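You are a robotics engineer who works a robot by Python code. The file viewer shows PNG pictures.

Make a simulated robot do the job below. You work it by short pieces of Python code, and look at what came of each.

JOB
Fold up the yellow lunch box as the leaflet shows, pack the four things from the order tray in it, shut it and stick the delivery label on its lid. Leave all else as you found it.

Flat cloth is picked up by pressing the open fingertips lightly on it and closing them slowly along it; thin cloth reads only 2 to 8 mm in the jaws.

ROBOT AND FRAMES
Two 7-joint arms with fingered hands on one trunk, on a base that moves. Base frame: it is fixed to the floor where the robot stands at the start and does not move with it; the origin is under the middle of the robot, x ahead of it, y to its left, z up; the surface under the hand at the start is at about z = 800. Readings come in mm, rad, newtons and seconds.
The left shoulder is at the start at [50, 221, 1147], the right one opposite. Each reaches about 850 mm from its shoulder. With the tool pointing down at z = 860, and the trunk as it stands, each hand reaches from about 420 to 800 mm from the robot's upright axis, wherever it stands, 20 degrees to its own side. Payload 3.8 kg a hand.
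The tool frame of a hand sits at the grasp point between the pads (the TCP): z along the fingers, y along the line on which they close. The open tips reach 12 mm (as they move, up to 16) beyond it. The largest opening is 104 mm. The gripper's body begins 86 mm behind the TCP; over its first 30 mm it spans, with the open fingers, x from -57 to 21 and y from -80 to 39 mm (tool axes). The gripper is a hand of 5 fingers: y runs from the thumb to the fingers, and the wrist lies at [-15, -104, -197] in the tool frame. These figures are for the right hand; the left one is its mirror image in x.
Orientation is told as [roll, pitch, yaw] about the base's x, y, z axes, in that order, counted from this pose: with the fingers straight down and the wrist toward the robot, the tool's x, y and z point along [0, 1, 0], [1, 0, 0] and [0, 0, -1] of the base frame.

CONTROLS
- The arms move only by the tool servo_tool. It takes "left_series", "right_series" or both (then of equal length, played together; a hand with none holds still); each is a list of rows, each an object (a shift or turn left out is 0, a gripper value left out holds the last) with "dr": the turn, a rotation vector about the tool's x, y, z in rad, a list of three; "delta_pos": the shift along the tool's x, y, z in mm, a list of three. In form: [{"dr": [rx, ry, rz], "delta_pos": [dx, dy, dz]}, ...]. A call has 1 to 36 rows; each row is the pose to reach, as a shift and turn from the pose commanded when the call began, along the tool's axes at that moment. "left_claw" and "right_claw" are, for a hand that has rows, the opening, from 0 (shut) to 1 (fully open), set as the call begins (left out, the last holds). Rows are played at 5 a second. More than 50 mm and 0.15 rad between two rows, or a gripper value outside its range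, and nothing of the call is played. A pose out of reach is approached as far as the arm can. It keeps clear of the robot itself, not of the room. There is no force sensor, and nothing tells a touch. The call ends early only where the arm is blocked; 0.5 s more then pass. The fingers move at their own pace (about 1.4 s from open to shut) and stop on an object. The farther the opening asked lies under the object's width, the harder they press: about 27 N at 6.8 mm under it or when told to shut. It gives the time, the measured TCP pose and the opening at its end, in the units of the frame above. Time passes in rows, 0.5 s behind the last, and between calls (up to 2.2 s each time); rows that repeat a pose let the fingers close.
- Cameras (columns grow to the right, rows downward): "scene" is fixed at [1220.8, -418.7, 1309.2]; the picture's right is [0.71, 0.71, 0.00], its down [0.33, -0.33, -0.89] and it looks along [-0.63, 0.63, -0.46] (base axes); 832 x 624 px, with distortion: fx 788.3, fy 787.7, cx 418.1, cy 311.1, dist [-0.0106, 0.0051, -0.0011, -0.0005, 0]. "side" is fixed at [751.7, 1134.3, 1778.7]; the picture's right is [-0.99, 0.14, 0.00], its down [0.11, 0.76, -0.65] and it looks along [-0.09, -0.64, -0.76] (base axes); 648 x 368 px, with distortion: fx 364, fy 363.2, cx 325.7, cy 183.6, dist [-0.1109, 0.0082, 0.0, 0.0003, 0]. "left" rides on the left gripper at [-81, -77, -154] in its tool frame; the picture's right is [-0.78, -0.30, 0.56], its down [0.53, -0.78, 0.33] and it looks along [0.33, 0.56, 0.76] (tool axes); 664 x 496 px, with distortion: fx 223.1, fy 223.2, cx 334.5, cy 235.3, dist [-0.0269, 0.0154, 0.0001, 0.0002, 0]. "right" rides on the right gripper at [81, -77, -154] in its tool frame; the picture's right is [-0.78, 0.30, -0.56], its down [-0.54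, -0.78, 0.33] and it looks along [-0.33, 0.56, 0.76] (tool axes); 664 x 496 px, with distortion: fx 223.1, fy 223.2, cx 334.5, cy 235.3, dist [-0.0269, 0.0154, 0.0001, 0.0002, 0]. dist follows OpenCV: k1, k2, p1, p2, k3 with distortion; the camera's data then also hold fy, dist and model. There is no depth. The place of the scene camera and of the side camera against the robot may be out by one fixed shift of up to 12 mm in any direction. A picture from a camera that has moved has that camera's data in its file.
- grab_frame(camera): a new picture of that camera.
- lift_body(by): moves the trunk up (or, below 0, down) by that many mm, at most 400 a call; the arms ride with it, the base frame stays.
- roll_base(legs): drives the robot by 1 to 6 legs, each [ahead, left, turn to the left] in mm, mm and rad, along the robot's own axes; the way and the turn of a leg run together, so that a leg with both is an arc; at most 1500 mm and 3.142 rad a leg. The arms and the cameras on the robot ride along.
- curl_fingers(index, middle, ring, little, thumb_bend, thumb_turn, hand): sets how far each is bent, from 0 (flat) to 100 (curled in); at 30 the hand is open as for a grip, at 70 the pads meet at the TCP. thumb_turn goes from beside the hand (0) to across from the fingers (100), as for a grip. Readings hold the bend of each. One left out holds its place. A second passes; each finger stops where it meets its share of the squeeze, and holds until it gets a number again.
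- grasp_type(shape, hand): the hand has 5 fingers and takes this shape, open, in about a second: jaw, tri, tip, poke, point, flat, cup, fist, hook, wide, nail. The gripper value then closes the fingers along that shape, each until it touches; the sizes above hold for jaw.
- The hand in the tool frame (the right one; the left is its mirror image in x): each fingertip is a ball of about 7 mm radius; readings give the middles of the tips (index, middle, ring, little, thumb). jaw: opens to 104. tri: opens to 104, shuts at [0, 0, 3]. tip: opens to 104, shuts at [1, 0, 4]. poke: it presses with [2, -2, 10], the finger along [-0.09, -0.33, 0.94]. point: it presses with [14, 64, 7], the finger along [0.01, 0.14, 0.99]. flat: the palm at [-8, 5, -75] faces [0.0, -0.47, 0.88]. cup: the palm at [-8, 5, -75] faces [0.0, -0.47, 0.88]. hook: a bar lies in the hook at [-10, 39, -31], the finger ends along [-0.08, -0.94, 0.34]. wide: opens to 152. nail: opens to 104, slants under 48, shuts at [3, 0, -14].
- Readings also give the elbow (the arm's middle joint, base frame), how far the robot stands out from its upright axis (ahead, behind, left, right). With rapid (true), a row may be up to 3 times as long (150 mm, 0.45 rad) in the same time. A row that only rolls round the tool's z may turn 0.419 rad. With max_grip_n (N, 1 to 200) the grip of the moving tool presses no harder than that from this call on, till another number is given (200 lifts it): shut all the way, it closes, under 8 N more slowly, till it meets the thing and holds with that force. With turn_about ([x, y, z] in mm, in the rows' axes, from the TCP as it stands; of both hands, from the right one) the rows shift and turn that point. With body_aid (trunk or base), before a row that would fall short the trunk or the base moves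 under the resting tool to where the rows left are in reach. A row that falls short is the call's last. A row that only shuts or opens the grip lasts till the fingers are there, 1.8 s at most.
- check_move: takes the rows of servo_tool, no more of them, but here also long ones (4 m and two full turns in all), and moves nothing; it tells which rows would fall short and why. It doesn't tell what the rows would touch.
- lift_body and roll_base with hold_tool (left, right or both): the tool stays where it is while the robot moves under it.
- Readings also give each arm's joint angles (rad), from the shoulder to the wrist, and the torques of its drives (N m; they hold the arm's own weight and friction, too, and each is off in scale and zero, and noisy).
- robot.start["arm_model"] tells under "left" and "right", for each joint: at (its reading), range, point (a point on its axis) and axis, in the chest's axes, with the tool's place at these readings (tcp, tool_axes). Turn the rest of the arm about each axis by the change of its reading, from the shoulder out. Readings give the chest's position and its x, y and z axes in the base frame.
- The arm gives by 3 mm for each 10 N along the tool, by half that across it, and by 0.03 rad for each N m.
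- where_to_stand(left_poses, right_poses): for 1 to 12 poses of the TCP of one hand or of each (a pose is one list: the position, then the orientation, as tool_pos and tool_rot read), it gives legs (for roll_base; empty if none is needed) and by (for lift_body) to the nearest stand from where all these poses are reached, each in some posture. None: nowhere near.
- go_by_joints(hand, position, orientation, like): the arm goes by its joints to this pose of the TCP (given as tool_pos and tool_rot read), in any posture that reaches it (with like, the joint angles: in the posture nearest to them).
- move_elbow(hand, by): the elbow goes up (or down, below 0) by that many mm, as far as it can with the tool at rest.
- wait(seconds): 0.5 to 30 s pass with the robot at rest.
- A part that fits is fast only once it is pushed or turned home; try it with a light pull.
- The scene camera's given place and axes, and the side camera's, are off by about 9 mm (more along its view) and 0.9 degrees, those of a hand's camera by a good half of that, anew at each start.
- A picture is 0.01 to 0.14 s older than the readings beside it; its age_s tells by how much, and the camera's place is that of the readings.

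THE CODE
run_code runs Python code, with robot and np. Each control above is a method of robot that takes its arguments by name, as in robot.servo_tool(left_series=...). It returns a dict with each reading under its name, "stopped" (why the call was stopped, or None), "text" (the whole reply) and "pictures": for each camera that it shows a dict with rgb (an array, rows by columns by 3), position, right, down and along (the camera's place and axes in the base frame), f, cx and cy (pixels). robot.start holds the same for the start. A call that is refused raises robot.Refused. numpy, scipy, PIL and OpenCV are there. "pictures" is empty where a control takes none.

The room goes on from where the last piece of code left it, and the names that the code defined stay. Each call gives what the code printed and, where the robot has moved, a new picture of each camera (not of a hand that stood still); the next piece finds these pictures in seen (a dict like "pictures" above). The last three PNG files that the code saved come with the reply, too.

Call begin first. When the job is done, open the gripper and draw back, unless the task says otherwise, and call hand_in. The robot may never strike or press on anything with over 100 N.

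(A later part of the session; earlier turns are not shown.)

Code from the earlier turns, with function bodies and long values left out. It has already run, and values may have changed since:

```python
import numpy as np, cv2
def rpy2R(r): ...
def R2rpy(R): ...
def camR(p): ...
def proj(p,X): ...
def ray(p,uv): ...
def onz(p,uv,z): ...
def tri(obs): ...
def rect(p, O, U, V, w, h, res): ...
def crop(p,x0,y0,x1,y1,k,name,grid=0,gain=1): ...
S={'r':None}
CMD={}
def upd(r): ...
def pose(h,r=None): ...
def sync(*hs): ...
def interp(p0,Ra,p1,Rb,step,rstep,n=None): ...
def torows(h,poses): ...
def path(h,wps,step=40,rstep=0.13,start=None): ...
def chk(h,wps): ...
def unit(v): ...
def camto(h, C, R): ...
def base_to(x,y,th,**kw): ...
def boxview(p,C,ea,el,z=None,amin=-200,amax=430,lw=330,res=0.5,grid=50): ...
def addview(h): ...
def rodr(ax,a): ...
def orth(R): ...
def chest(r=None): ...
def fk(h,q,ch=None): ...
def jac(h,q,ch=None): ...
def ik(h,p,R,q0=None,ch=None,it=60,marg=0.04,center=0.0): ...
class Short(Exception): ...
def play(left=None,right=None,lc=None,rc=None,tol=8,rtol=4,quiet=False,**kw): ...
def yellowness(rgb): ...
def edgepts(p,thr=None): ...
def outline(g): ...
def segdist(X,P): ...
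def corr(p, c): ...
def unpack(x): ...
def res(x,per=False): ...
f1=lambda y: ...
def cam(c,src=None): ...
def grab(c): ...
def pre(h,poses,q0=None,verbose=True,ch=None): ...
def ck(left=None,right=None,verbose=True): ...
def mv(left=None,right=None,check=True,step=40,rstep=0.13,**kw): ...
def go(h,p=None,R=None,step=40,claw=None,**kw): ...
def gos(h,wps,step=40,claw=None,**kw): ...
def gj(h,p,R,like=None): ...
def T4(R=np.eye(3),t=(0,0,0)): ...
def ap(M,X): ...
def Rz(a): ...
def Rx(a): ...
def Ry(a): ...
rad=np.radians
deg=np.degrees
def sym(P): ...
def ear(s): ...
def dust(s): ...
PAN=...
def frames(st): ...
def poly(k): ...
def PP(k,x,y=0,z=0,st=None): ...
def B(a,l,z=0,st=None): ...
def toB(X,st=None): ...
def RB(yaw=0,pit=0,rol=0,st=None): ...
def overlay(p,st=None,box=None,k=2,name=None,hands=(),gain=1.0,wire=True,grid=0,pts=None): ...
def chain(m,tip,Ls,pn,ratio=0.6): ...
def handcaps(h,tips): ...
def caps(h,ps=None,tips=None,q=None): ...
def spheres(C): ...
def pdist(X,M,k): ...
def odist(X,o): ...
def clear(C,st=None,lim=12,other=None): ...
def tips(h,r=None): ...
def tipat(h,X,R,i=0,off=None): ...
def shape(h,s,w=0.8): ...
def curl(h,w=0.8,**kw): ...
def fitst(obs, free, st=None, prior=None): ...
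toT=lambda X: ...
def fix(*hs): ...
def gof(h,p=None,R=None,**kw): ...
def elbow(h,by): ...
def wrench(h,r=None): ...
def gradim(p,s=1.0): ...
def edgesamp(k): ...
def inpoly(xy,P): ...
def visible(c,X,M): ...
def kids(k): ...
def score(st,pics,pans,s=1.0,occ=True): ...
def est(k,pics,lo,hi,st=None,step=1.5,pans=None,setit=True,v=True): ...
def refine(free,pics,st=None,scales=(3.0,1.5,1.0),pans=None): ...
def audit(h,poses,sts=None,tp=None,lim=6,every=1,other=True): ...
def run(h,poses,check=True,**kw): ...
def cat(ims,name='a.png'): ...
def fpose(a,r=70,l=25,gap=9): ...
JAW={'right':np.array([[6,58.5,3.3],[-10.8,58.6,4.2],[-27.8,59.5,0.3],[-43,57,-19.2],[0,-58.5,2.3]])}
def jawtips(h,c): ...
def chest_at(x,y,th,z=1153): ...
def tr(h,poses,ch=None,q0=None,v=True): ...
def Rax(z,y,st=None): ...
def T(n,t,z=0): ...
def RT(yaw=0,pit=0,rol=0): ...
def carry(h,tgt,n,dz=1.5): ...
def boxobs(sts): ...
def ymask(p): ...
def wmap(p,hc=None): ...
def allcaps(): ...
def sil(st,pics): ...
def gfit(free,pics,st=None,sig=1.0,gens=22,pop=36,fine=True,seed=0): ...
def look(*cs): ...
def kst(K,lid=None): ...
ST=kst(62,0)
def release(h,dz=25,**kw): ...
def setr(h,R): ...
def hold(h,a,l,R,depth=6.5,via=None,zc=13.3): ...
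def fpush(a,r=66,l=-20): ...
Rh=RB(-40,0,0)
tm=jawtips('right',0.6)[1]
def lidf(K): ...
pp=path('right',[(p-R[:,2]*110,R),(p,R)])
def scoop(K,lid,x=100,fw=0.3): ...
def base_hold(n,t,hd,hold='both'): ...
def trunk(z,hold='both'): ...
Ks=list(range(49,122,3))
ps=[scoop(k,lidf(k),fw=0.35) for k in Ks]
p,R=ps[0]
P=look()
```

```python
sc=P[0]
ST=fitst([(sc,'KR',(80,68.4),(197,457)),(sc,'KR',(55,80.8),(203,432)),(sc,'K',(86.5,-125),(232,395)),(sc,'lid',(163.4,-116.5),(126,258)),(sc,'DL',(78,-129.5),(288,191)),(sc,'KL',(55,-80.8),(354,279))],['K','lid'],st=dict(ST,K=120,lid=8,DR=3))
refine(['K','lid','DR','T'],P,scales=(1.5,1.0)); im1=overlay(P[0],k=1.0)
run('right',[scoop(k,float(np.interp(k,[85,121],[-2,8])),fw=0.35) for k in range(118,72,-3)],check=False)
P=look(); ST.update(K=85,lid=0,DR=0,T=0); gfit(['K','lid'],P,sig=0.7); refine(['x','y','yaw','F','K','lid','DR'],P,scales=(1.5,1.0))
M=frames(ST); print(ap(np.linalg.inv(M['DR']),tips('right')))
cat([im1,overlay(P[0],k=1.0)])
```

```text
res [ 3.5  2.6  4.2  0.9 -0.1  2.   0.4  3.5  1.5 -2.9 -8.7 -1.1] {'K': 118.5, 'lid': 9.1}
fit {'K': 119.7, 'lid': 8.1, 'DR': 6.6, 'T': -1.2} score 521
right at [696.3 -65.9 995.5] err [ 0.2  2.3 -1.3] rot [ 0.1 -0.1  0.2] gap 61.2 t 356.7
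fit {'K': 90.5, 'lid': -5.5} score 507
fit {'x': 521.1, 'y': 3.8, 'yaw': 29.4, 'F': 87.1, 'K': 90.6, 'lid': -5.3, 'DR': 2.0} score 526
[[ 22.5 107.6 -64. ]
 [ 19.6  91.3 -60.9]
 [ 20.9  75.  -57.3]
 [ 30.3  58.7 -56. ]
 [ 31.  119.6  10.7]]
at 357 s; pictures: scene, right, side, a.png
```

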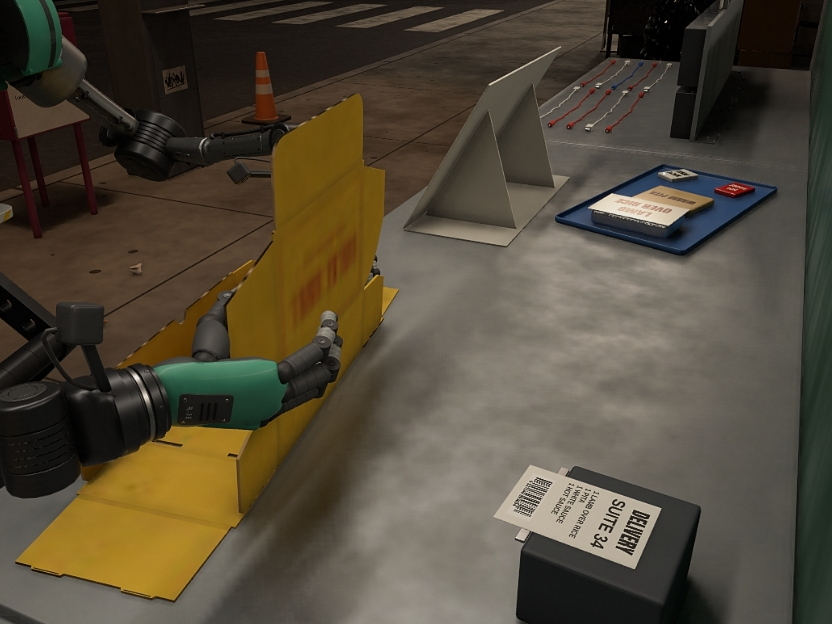

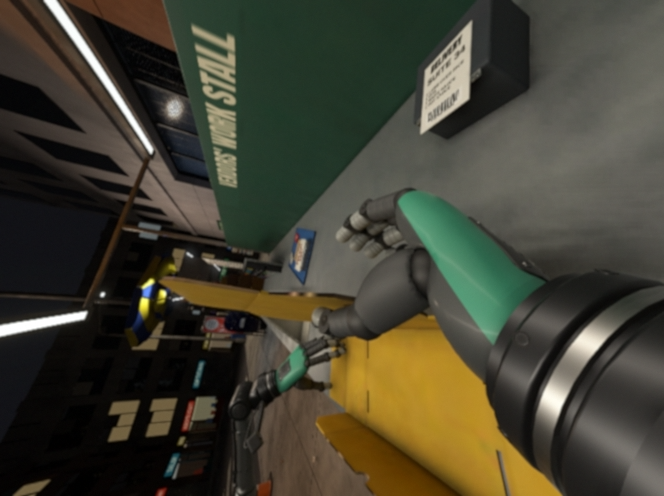

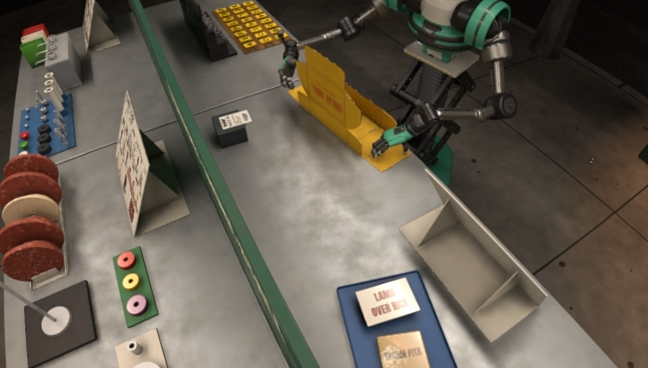

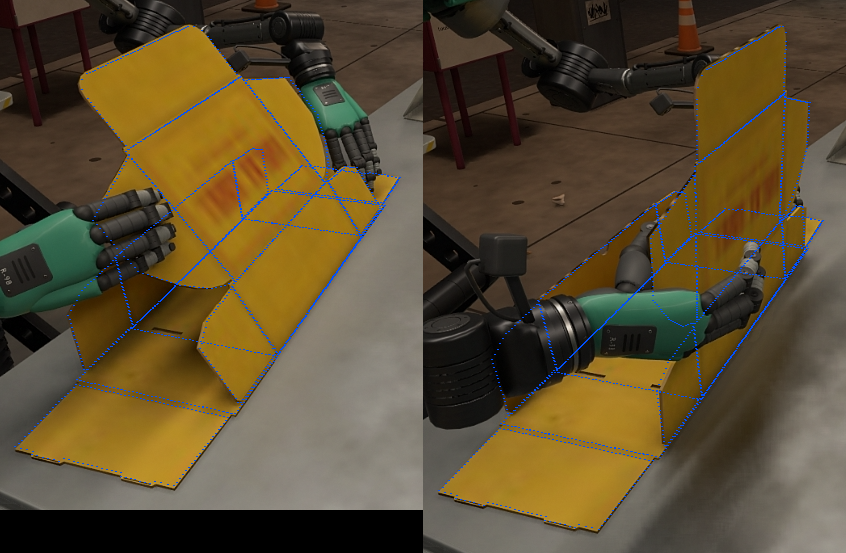

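```python
p,R=CMD['right']; eb=Rz(rad(ST['yaw']))
gos('right',[(p+eb@[-25,0,0],None),(p+eb@[-45,-100,0],None),(B(-20,-370,170),RB(60,-15))],step=25)
shape('right','point')
release('left',30)
P=look(); ST.update(DR=0); refine(['x','y','yaw','F','K','lid','DR','T'],P,scales=(3.0,1.5,1.0))
upd(robot.wait(seconds=20))
P=look(); refine(['x','y','yaw','F','K','lid','DR','T'],P,scales=(1.5,1.0))
cat([overlay(P[0],k=1.0),overlay(P[3],k=1.2)])
```

```text
right at [ 685.4 -328.6  968.3] err [ 0.4 -0.1 -1.7] rot [-0.  -0.3  0. ] gap 61.2 t 364.6
fit {'x': 520.6, 'y': 3.3, 'yaw': 29.5, 'F': 85.9, 'K': 90.3, 'lid': -5.3, 'DR': 2.0, 'T': 1.2} score 681
fit {'x': 521.6, 'y': 3.3, 'yaw': 29.4, 'F': 86.3, 'K': 89.4, 'lid': -4.1, 'DR': 2.8, 'T': 2.0} score 697
at 388 s; pictures: scene, right, left, side, a.png
```

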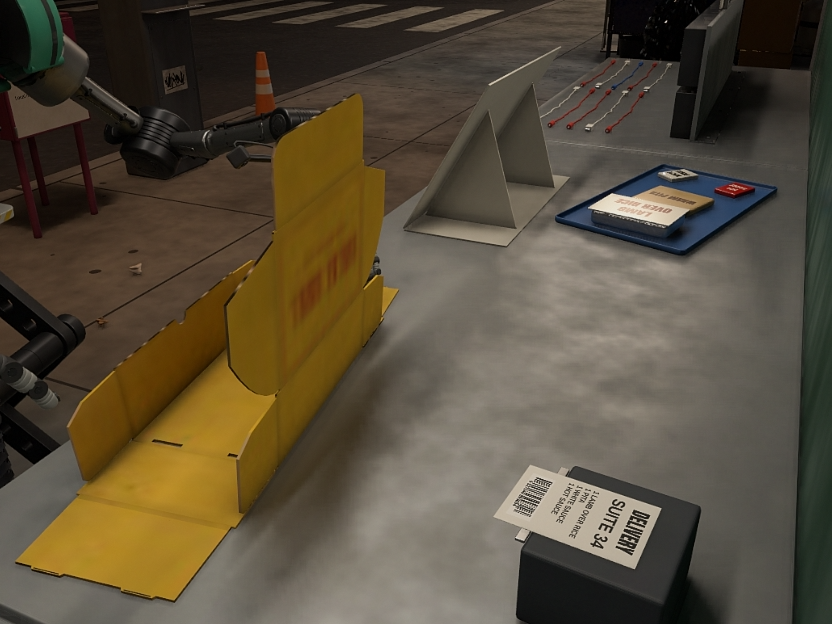

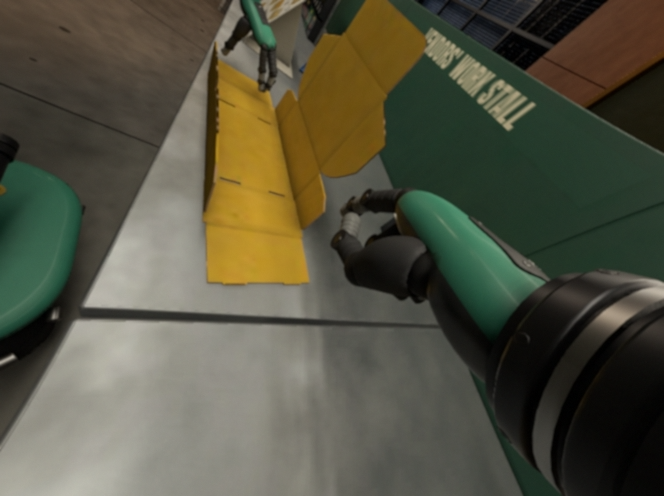

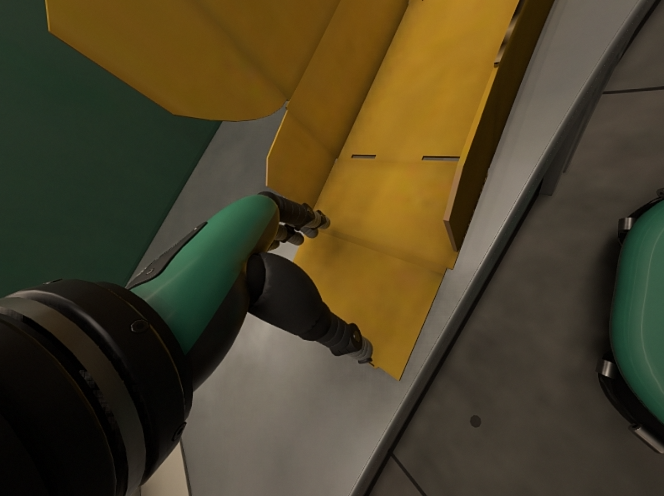

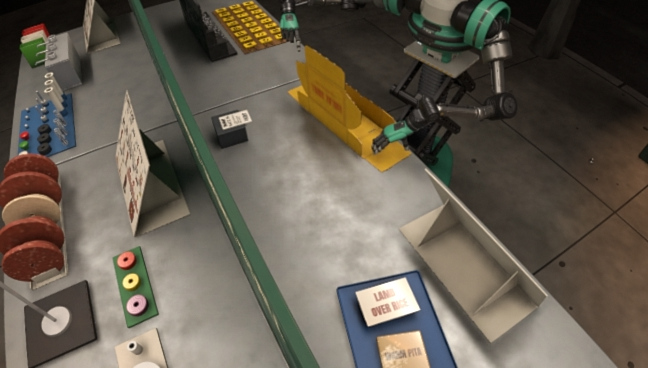

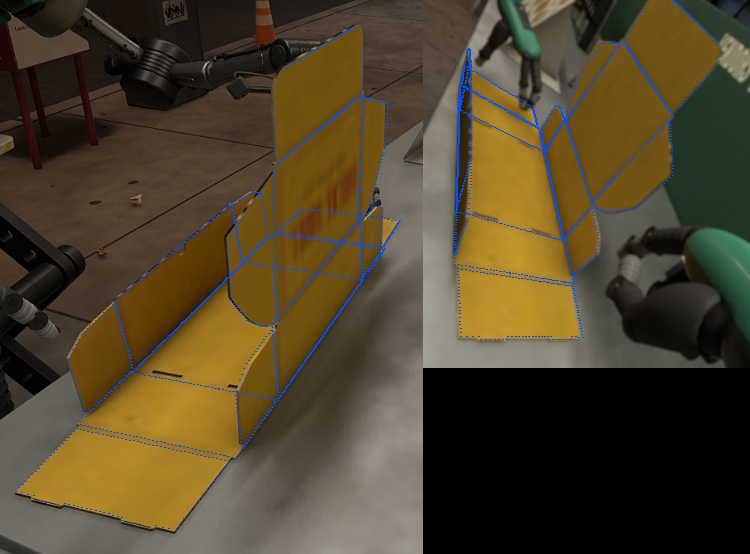

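```python
ST.update(x=520.6,y=3.3,yaw=29.4,F=86.5,K=90,lid=-4.5,DR=1,T=0)
tp=np.array(S['r']['right_fingertips'][0]); print(tp)
def earpose(e,a,tp,r=62,hgt=56,pit=-22,y0=None):
    h='right' if e[1]=='R' else 'left'; s=1 if h=='right' else -1; ys=np.sign(PAN[e][3][0][1])
    yaw=np.interp(a,[0,90],[35,80]) if e[0]=='F' else np.interp(a,[0,60,120],[y0 or 80,85,85])
    return tipat(h,PP(e,r,ys*hgt,-9,dict(ST,**{e:a})),RB(s*yaw,pit),off=tp)
Rh=RB(-80,0,0); print(clear(caps('left',(B(-8,25,13),Rh),JAW['left']),dict(ST,FR=125,KR=125),25))
for e in ('FR','KR'):
    A=list(range(-12,124,6)); ps=[earpose(e,a,tp) for a in A]; base=dict(ST,FR=90) if e=='KR' else ST
    audit('right',ps,[dict(base,**{e:max(a,0)}) for a in A],lim=12,other=False); tr('right',ps,q0=S['r']['right_joint angles'])
hold('left',-8,25,Rh,depth=8,via=[(B(-20,258,150),None),(B(-20,60,150),Rh),(B(-8,25,120),Rh)])
p,R=earpose('FR',-15,tp); pp=path('right',[(p+[0,0,90],R),(p,R)]); audit('right',pp)
run('right',pp); fix('right')
run('right',[earpose('FR',a,tp) for a in list(range(-6,120,6))+[120,120]])
P=look(); est('FR',P,90,150); refine(['x','y','yaw','F','FR'],P,scales=(1.5,1.0)); im1=overlay(P[0],k=1.0)
run('right',[earpose('FR',a,tp) for a in (110,100,90,80,70)],check=False)
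P=look(); est('FR',P,60,120); refine(['x','y','yaw','F','FR'],P,scales=(1.5,1.0))
cat([im1,overlay(P[0],k=1.0)])
```

```text
[13.3 63.3 -0.7]
{'base': (-0.6, 'middle3'), 'table': (1.6, 'middle3')}
audit right {'FR': (0.8, 'index3', 2)}
right err 0.0 margin 0.16 elbow z 923 [-0.6, 0.3, 0.5, 2.3, 1.3, -0.9, -0.8] [0.3, 0.8, -0.2, 1.6, 1.8, -1.3, -1.3]
audit right {'KR': (-0.5, 'index2', 2), 'DR': (-2.4, 'palm', 22)}
right err 0.2 margin 0.33 elbow z 985 [1.2, 0.5, -0.5, 0.4, 1.7, -1.6, -1.8] [0.7, 0.7, -0.4, 1.2, 1.8, -1.4, -1.4]
hold left z [-6.5 24.8 13.3] [11.3 11.  14.  33.1 11.1]
audit right {}
CHECK: right hand would fall short: row 6 (row 6: joint 4 at its end (1 is at the shoulder); short by 3.0 mm and 0.0 rad; another posture of the arm reaches the last pose; with body_aid the robot looks for a place from which the rows are in reach)
right fingertips at the last pose, as now bent (base frame): [[512.0, -210.0, 854.0], [496.0, -298.0, 880.0], [507.0, -309.0, 885.0], [517.0, -315.0, 889.0], [490.0, -244.0, 866.0]]
Traceback (most recent call last):
  File "code53", line 14, in <module>
    run('right',pp); fix('right')
    ~~~^^^^^^^^^^^^
Short: not in reach; nothing moved
at 392 s; pictures: scene, left, side
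```

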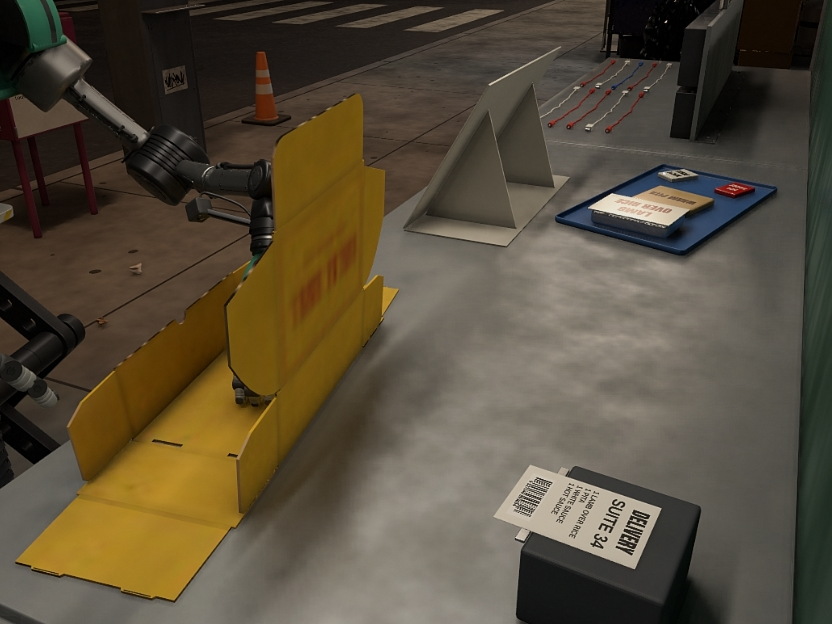

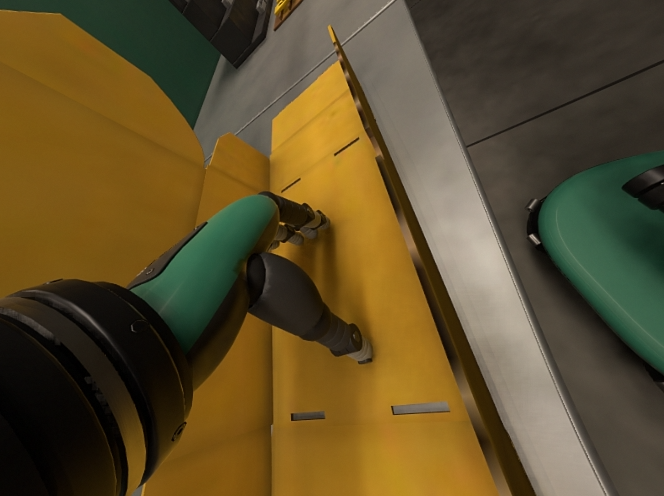

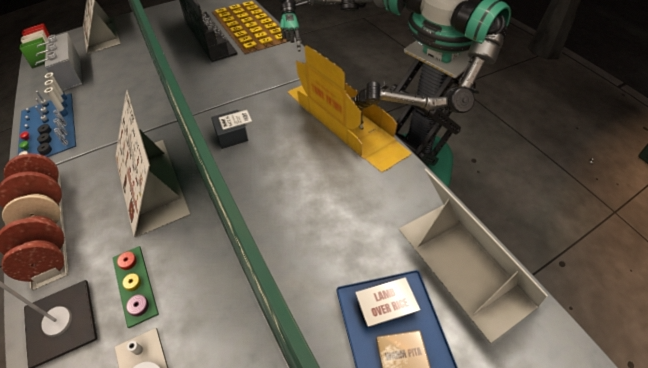

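```python
def earpose(e,a,tp,r=62,hgt=56,pit=None):
    h='right' if e[1]=='R' else 'left'; s=1 if h=='right' else -1; ys=np.sign(PAN[e][3][0][1])
    yaw=np.interp(a,[0,90],[55,80]) if e[0]=='F' else np.interp(a,[0,30,90],[80,80,62])
    return tipat(h,PP(e,r,ys*hgt,-9,dict(ST,**{e:a})),RB(s*yaw,pit or (-22 if e[0]=='F' else -30)),off=tp)
for e in ('FR','KR'):
    A=list(range(-12,124,6)); ps=[earpose(e,a,tp) for a in A]; base=dict(ST,FR=90) if e=='KR' else ST
    audit('right',ps,[dict(base,**{e:max(a,0)}) for a in A],lim=12,other=False)
p,R=earpose('FR',-15,tp); pp=path('right',[(p+[0,0,80],R),(p,R)]); audit('right',pp)
run('right',pp); fix('right')
run('right',[earpose('FR',a,tp) for a in list(range(-6,120,6))+[120,120]])
P=look(); est('FR',P,90,150); refine(['x','y','yaw','F','FR'],P,scales=(1.5,1.0)); im1=overlay(P[0],k=1.0)
run('right',[earpose('FR',a,tp) for a in (110,100,90,80,70)],check=False)
P=look(); est('FR',P,60,120); refine(['x','y','yaw','F','FR'],P,scales=(1.5,1.0))
cat([im1,overlay(P[0],k=1.0)])
```

```text
audit right {'FR': (0.8, 'index3', 2)}
audit right {'KR': (-0.9, 'index2', 2), 'FR': (7.3, 'thumb3', 22)}
audit right {}
right at [ 520.7 -268.5  830.7] err [ 1.5  1.1 -0.5] rot [ 0.1 -0.3  0.3] gap 0.0 t 394.9
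right at [ 519.  -270.6  831.6] err [-0.2 -1.   0.4] rot [-0.3  0.1 -0.2] gap 0.0 t 395.5
right at [ 575.8 -150.9  835.3] err [-0.2 -1.  -1. ] rot [-0.1  0.2 -0.5] gap 96.1 t 400.9
FR 121.0 score 54 2nd 36@129
fit {'x': 520.1, 'y': 3.3, 'yaw': 29.4, 'F': 84.1, 'FR': 119.0} score 654
right at [ 592.5 -202.8  837.1] err [ 0.9 -1.3 -1.1] rot [-0.   0.2 -0.2] gap 96.1 t 405.1
FR 88.0 score 56 2nd 38@81
fit {'x': 519.6, 'y': 1.8, 'yaw': 29.6, 'F': 84.5, 'FR': 89.6} score 620
at 406 s; pictures: scene, right, left, side, a.png
```

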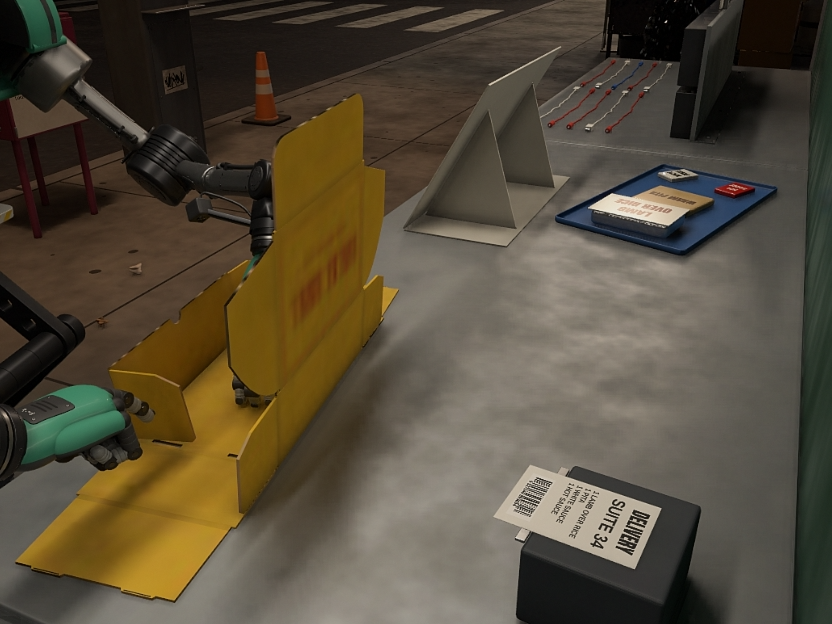

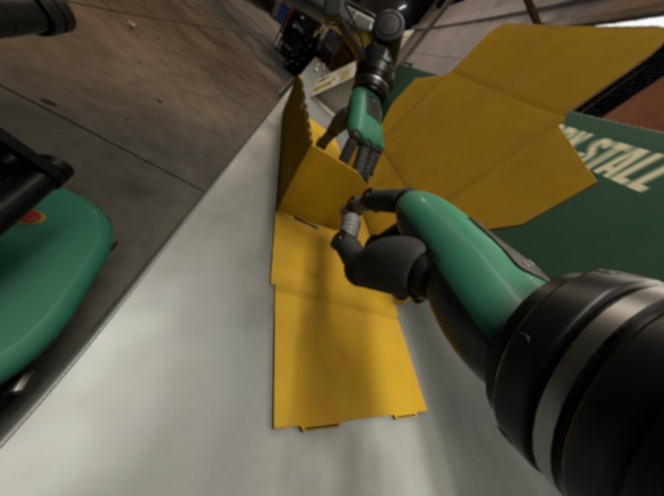

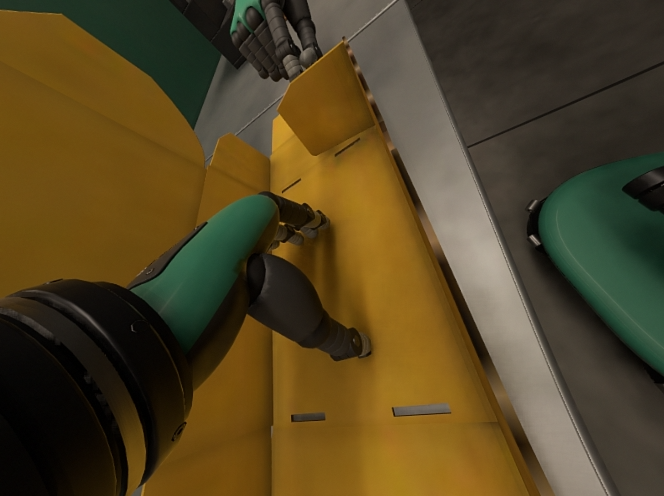

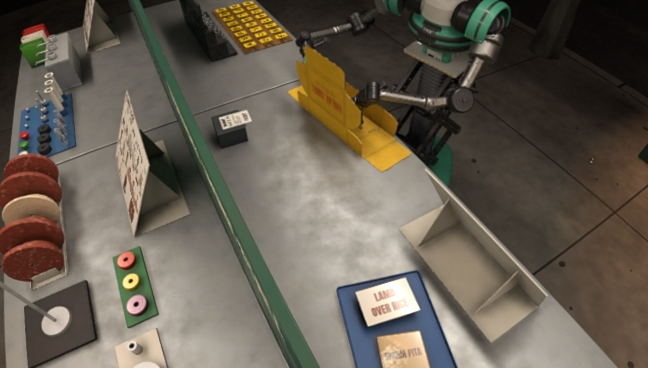

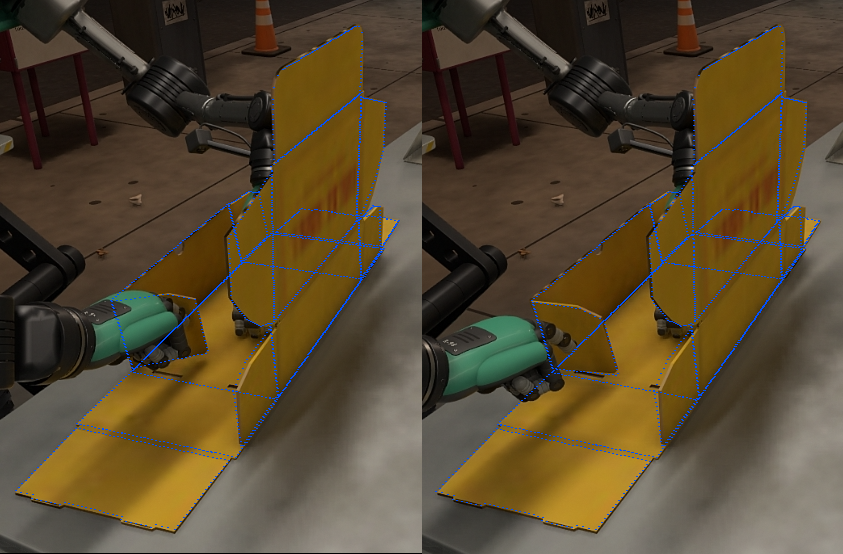

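```python
ST.update(x=520.3,y=3,yaw=29.4,F=85,FR=89)
p,R=earpose('KR',-12,tp); eb=Rz(rad(ST['yaw']))
pp=path('right',[tipat('right',B(-30,-240,58),R,off=tp),(p+eb@[0,-55,0],R),(p,R,20)]); audit('right',pp,lim=10)
run('right',pp); fix('right')
run('right',[earpose('KR',a,tp) for a in list(range(-6,120,6))+[121,121]])
P=look(); est('KR',P,90,150); refine(['x','y','yaw','K','KR'],P,scales=(1.5,1.0)); im1=overlay(P[0],k=1.0)
run('right',[earpose('KR',a,tp) for a in (110,100,90,80,70)],check=False)
p,R=CMD['right']; go('right',p+eb@[-20,-100,60],None)
P=look(); est('KR',P,60,120); refine(['x','y','yaw','F','K','FR','KR'],P,scales=(1.5,1.0))
cat([im1,overlay(P[0],k=1.0)])
```

```text
audit right {}
CHECK: right hand would fall short: row 6, 7, 8, 9, 10 (row 6: the arm is stretched; short by 8.0 mm and 0.0 rad; the last pose is in reach with the trunk moved by -100.0 mm; with body_aid the robot looks for a place from which the rows are in reach)
right fingertips at the last pose, as now bent (base frame): [[702.0, -107.0, 854.0], [754.0, -182.0, 869.0], [770.0, -182.0, 872.0], [782.0, -180.0, 876.0], [712.0, -147.0, 861.0]]
Traceback (most recent call last):
  File "code55", line 5, in <module>
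    run('right',pp); fix('right')
    ~~~^^^^^^^^^^^^
Short: not in reach; nothing moved
at 408 s; pictures: scene, side
```

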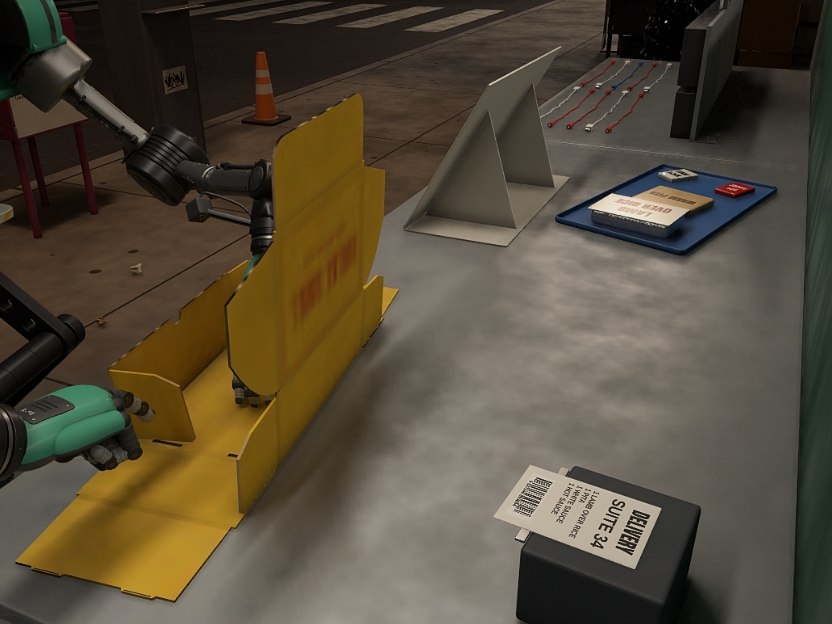

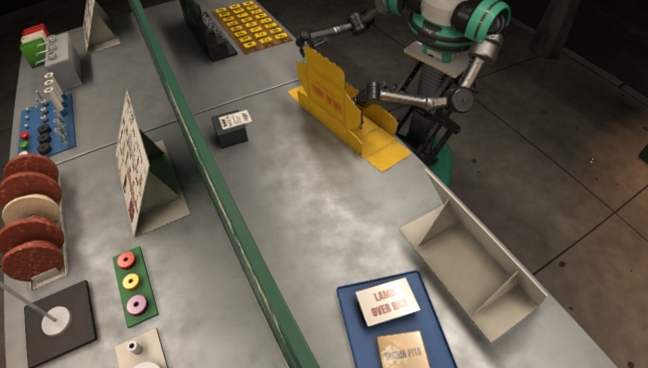

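```python
release('left',14); trunk(1125); hold('left',-8,25,Rh,depth=8)
def earpose(e,a,tp,r=62,hgt=56,pit=None):
    h='right' if e[1]=='R' else 'left'; s=1 if h=='right' else -1; ys=np.sign(PAN[e][3][0][1])
    yaw=np.interp(a,[0,90],[55,80]) if e[0]=='F' else np.interp(a,[0,30,90],[72,72,62])
    return tipat(h,PP(e,r,ys*hgt,-9,dict(ST,**{e:a})),RB(s*yaw,pit or (-22 if e[0]=='F' else -30)),off=tp)
p,R=earpose('KR',-14,tp); eb=Rz(rad(ST['yaw']))
pp=path('right',[tipat('right',B(-30,-235,58),R,off=tp),(p+eb@[0,-45,0],R),(p,R,20)]); audit('right',pp,lim=10)
run('right',pp); fix('right')
run('right',[earpose('KR',a,tp) for a in list(range(-6,120,6))+[121,121]])
P=look(); est('KR',P,90,150); refine(['x','y','yaw','K','KR'],P,scales=(1.5,1.0)); im1=overlay(P[0],k=1.0)
run('right',[earpose('KR',a,tp) for a in (110,100,90,80,70)],check=False)
p,R=CMD['right']; go('right',p+eb@[-20,-100,60],None)
P=look(); est('KR',P,60,120); refine(['x','y','yaw','F','K','FR','KR'],P,scales=(1.5,1.0))
cat([im1,overlay(P[0],k=1.0)])
```

```text
chest [75.8, -214.9, 1122.3] 
hold left z [-7.6 24.7 12.1] [10.2 10.8 12.7 31.8  9. ]
audit right {'KR': (9.2, 'thumb3', 8)}
right at [ 725.9 -153.8  823.4] err [-1.8 -0.6 -1.5] rot [-0.2  0.2  0.1] gap 96.1 t 416.7
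right at [ 729.1 -152.4  825.4] err [1.4 0.8 0.5] rot [-0.2  0.1  0.1] gap 96.1 t 417.4
right at [ 608.  -124.4  825.9] err [0.8 0.5 1. ] rot [ 0.1 -0.  -0. ] gap 0.1 t 423.1
KR 124.5 score 24 2nd 20@132
fit {'x': 520.3, 'y': 0.0, 'yaw': 28.4, 'K': 87.9, 'KR': 125.3} score 604
right at [ 637.5 -172.7  826.4] err [-0.2  1.1 -0.5] rot [ 0.   0.1 -0.3] gap 96.0 t 427.2
right at [ 670.1 -272.3  887.5] err [ 0.8 -1.5  0.6] rot [ 0.1  0.  -0.5] gap 96.0 t 428.5
KR 97.5 score 32 2nd 26@87
fit {'x': 519.8, 'y': 2.0, 'yaw': 28.5, 'F': 83.8, 'K': 84.5, 'FR': 88.6, 'KR': 92.3} score 698
at 429 s; pictures: scene, right, side, a.png
```

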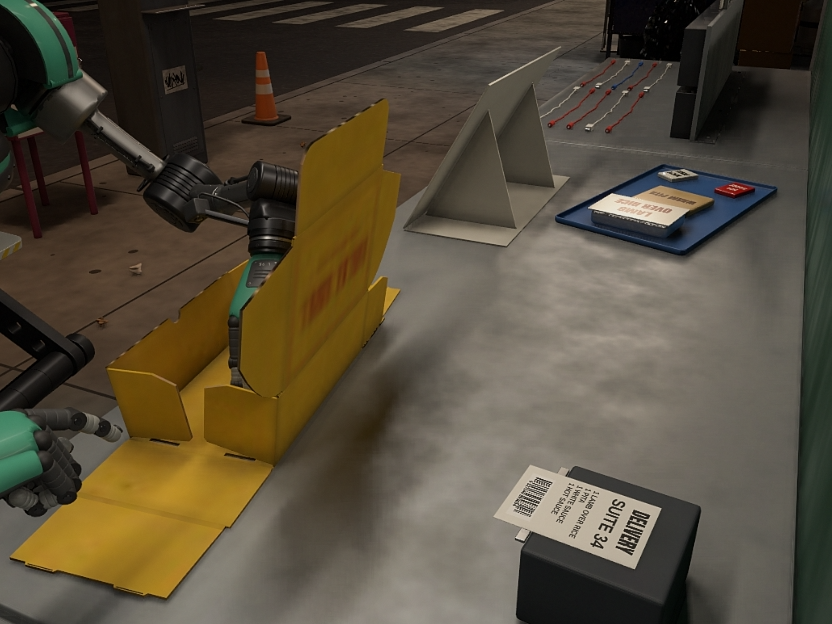

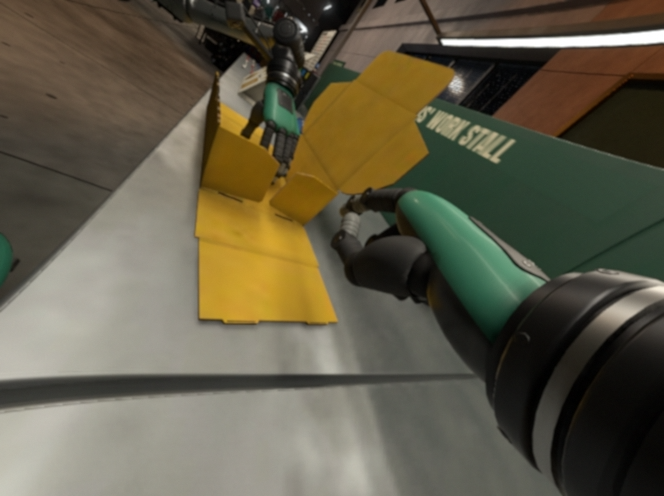

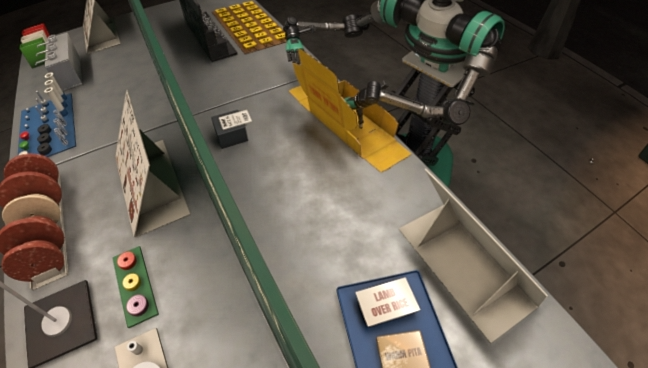

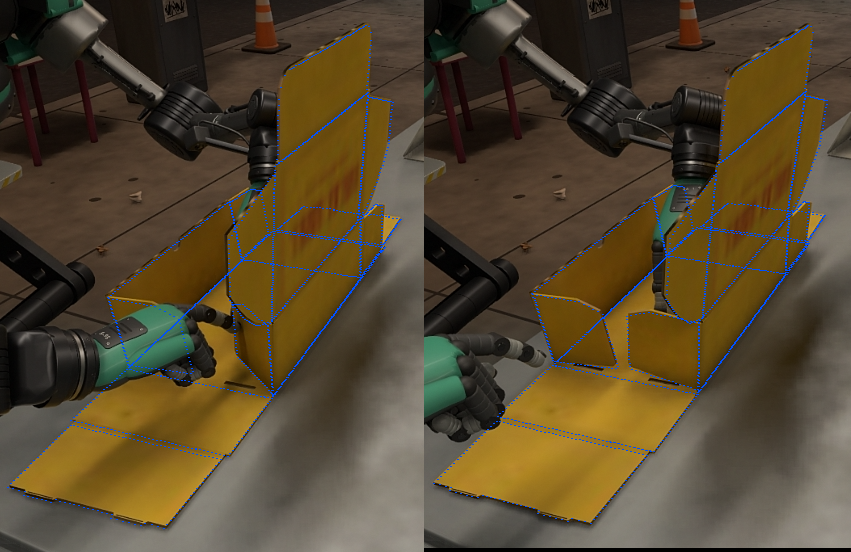

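```python
release('left',25)
gos('left',[(B(-15,25,135),None),(B(-90,280,150),RB(-55,-15))])
shape('left','point'); tl_=np.array(S['r']['left_fingertips'][0])
go('right',B(-40,-300,170),RB(70,-10)); shape('right','jaw')
base_hold(-25,-215,16)
P=look(); refine(['x','y','yaw','F','K','lid','FR','KR','SR'],P,scales=(1.5,1.0))
def auditq(h,poses,sts=None,tp=None,lim=8):
    w,Q=pre(h,poses,verbose=False); o='left' if h=='right' else 'right'; oc=caps(o,q=S['r'][o+'_joint angles']); W={}
    for i in range(len(poses)):
        for k,v in clear(caps(h,poses[i],tp,Q[i]),sts[i] if sts else None,lim,oc).items():
            if k not in W or v[0]<W[k][0]: W[k]=v+(i,)
    print('audit',h,'ik err %.1f'%(w[0]+300*w[1]),W); return W
p,R=earpose('FL',-15,tl_); A=list(range(-12,124,6))
ps=path('left',[(p+[0,0,80],R),(p,R)]); auditq('left',ps+[earpose('FL',a,tl_) for a in A],[ST]*len(ps)+[dict(ST,FL=max(a,0)) for a in A])
p,R=earpose('KL',-14,tl_); eb=Rz(rad(ST['yaw']))
ps=path('left',[tipat('left',B(-30,235,58),R,off=tl_),(p+eb@[0,45,0],R),(p,R,20)]); auditq('left',ps+[earpose('KL',a,tl_) for a in A],[dict(ST,FL=90)]*len(ps)+[dict(ST,FL=90,KL=max(a,0)) for a in A])
Rh=RB(80,0,0); print(clear(caps('right',(B(-8,-20,13),Rh),JAW['right']),dict(ST,FL=125,KL=125),25))
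```

```text
left at [308.4 205.1 952.6] err [ 1.3 -0.   2.6] rot [ 0.3  0.1 -0. ] gap 103.9 t 434.5
right at [ 628.8 -280.3  968.9] err [ 1.   0.4 -1.1] rot [-0.3 -0.  -0.3] gap 96.0 t 438.1
base [ -25.1 -214.8] 16.214705602202297 
fit {'x': 518.8, 'y': 2.0, 'yaw': 28.5, 'F': 83.4, 'K': 84.3, 'lid': -4.5, 'FR': 89.4, 'KR': 93.9, 'SR': 0.8} score 710
audit left ik err 24.7 {'FL': (0.8, 'index3', 6)}
audit left ik err 0.0 {'leaflet': (23.0, 'forearm', 7), 'KL': (-4.3, 'index2', 13)}
{'base': (-0.6, 'middle3'), 'table': (1.6, 'middle3')}
at 443 s; pictures: scene, right, left, side
```

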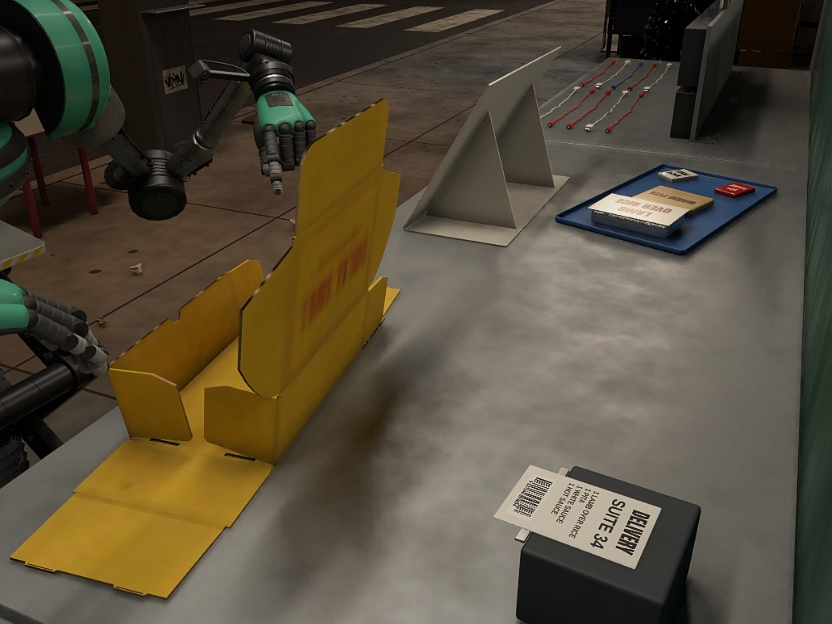

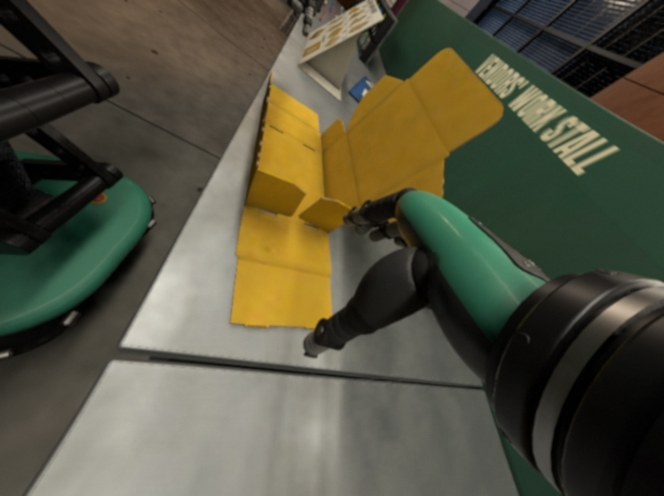

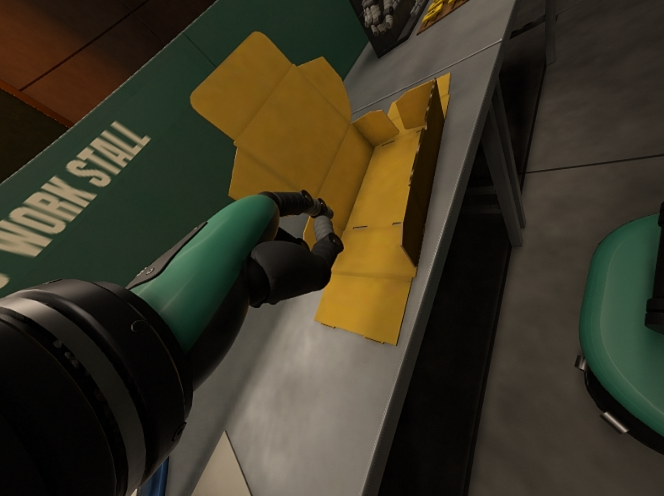

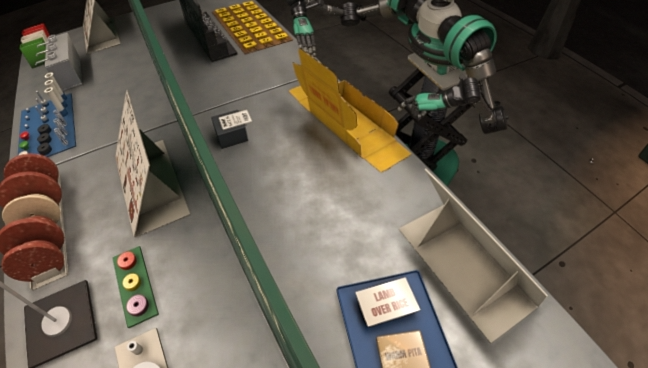

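```python
base_hold(-70,-215,18)
Rh=RB(80,0,0)
hold('right',-8,-15,Rh,depth=8,via=[(B(-15,-25,140),Rh),(B(-8,-15,110),Rh)])
p,R=earpose('FL',-15,tl_); A=list(range(-12,124,6))
ps=path('left',[(p+[0,0,60],R),(p,R)]); auditq('left',ps+[earpose('FL',a,tl_) for a in A],[ST]*len(ps)+[dict(ST,FL=max(a,0)) for a in A])
run('left',ps); fix('left')
run('left',[earpose('FL',a,tl_) for a in list(range(-6,120,6))+[121,121]])
P=look(); est('FL',P,90,150)
run('left',[earpose('FL',a,tl_) for a in (110,100,90,80,70)],check=False)
P=look(); est('FL',P,60,120); refine(['x','y','yaw','F','FL'],P,scales=(1.5,1.0))
p,R=earpose('KL',-14,tl_,pit=-26); eb=Rz(rad(ST['yaw']))
ps=path('left',[tipat('left',B(-20,225,58),R,off=tl_),(p+eb@[0,38,0],R),(p,R,20)]); auditq('left',ps+[earpose('KL',a,tl_,pit=-26) for a in A],[ST]*len(ps)+[dict(ST,KL=max(a,0)) for a in A]); ck(left=ps)
```

```text
base [ -68.4 -217.3] 17.99087476710785 
hold right z [ -8.2 -15.3  11.6] [ 9.2 10.8 11.7 31.2  9.5]
audit left ik err 0.0 {'FL': (0.8, 'index3', 7)}
left at [285.3 146.1 831.1] err [1.3 1.  0.4] rot [ 0.3 -0.1 -0.1] gap 95.8 t 451.9
left at [284.4 145.  828.6] err [ 0.4 -0.1 -2.1] rot [-0.4 -0.1  0.4] gap 95.8 t 452.7
left at [415.5 130.4 839.1] err [-0.2  1.9 -1. ] rot [-0.3  0.2  0.3] gap 0.1 t 458.2
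FL 119.0 score 38 2nd 29@112
left at [383.1 173.2 838.6] err [ 0.5  1.4 -1.2] rot [-0.3 -0.2 -0.1] gap 96.4 t 460.1
FL 86.5 score 52 2nd 42@80
fit {'x': 518.8, 'y': 2.0, 'yaw': 28.5, 'F': 84.2, 'FL': 84.5} score 753
audit left ik err 0.0 {'KL': (-3.7, 'index2', 10)}
at 460 s; pictures: scene, right, left, side
```

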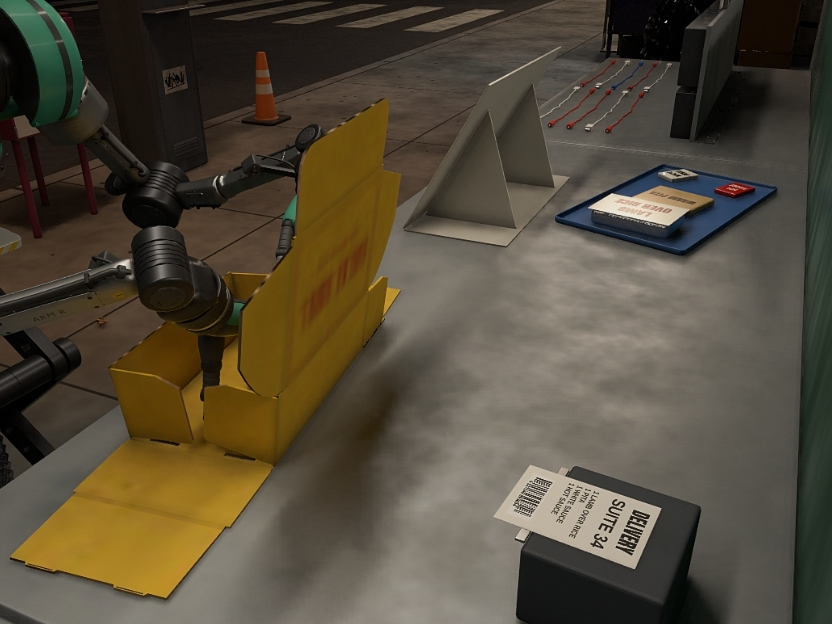

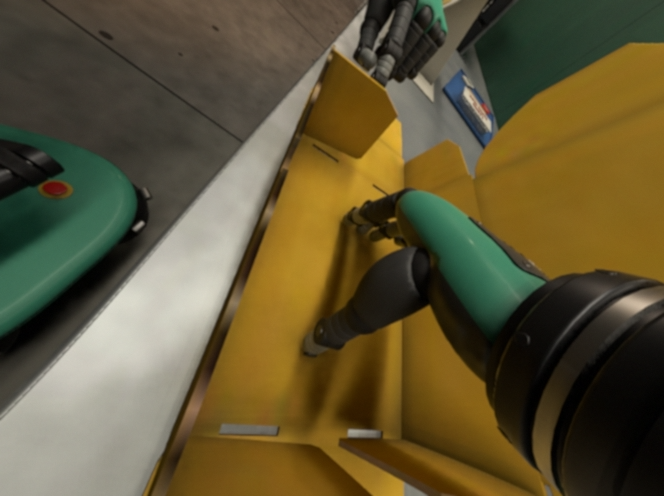

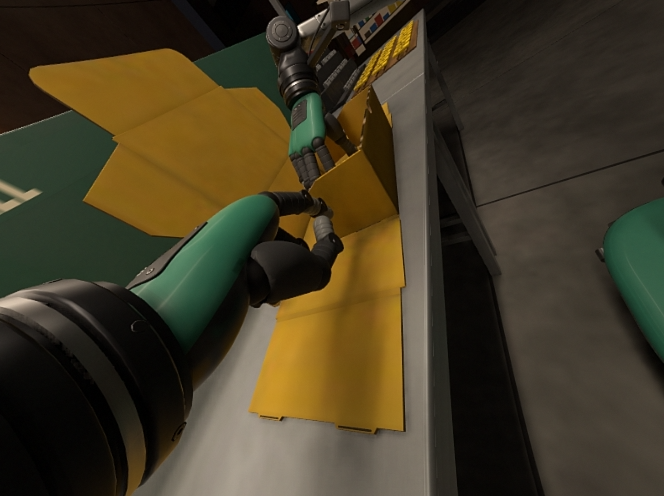

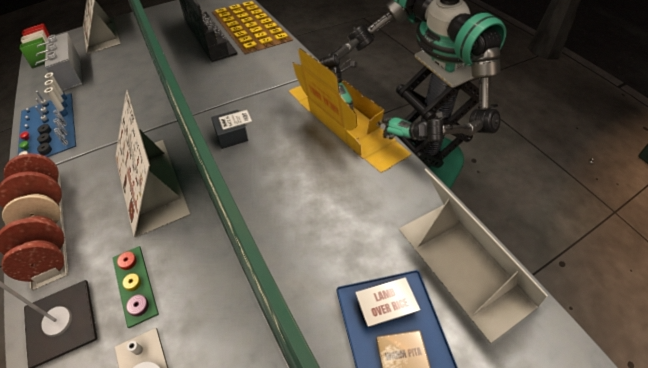

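```python
run('left',ps,check=False); fix('left')
run('left',[earpose('KL',a,tl_,pit=-26) for a in list(range(-6,120,6))+[120,120]])
P=look(); est('KL',P,90,150)
run('left',[earpose('KL',a,tl_,pit=-26) for a in (110,100,90,80,70)],check=False)
p,R=CMD['left']; gos('left',[(p+eb@[-20,50,30],None),(B(-60,260,150),RB(-55,-5))])
release('right',25); gos('right',[(B(-15,-15,135),None),(B(-60,-260,150),RB(55,-5))])
P=look(); est('KL',P,60,120); refine(['x','y','yaw','F','K','lid','FL','KL','FR','KR','SL','SR'],P,scales=(1.5,1.0))
cat([overlay(P[2],k=1.6),overlay(P[3],k=1.6)])
```

```text
left at [499.6 266.9 826.4] err [-0.2  1.3 -0.8] rot [0.1 0.2 0. ] gap 96.4 t 462.2
left at [500.9 265.5 825. ] err [ 1.1 -0.1 -2.2] rot [0.  0.2 0.1] gap 96.4 t 463.0
left at [459.9 148.2 835.3] err [ 1.1 -0.9 -0. ] rot [-0.5  0.1 -0.1] gap 0.1 t 469.0
KL 122.5 score 20 2nd 11@90
left at [437.7 198.1 835.1] err [-1.1 -1.1  0.1] rot [-0.6 -0.2  0. ] gap 95.9 t 470.5
left at [342.5 200.5 949.4] err [ 0.5 -1.4 -0.6] rot [-0.3 -0.1  0.5] gap 95.9 t 472.5
right at [ 590.  -255.4  952.4] err [-0.1 -0.3  2.4] rot [ 0.  -0.1  0.1] gap 104.0 t 475.9
KL 83.0 score 26 2nd 21@76
fit {'x': 518.8, 'y': 2.5, 'yaw': 28.5, 'F': 85.4, 'K': 89.1, 'lid': -4.3, 'FL': 83.3, 'KL': 82.6, 'FR': 88.6, 'KR': 93.5, 'SL': 0, 'SR': 0.8} score 771
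at 476 s; pictures: scene, right, left, side, a.png
```

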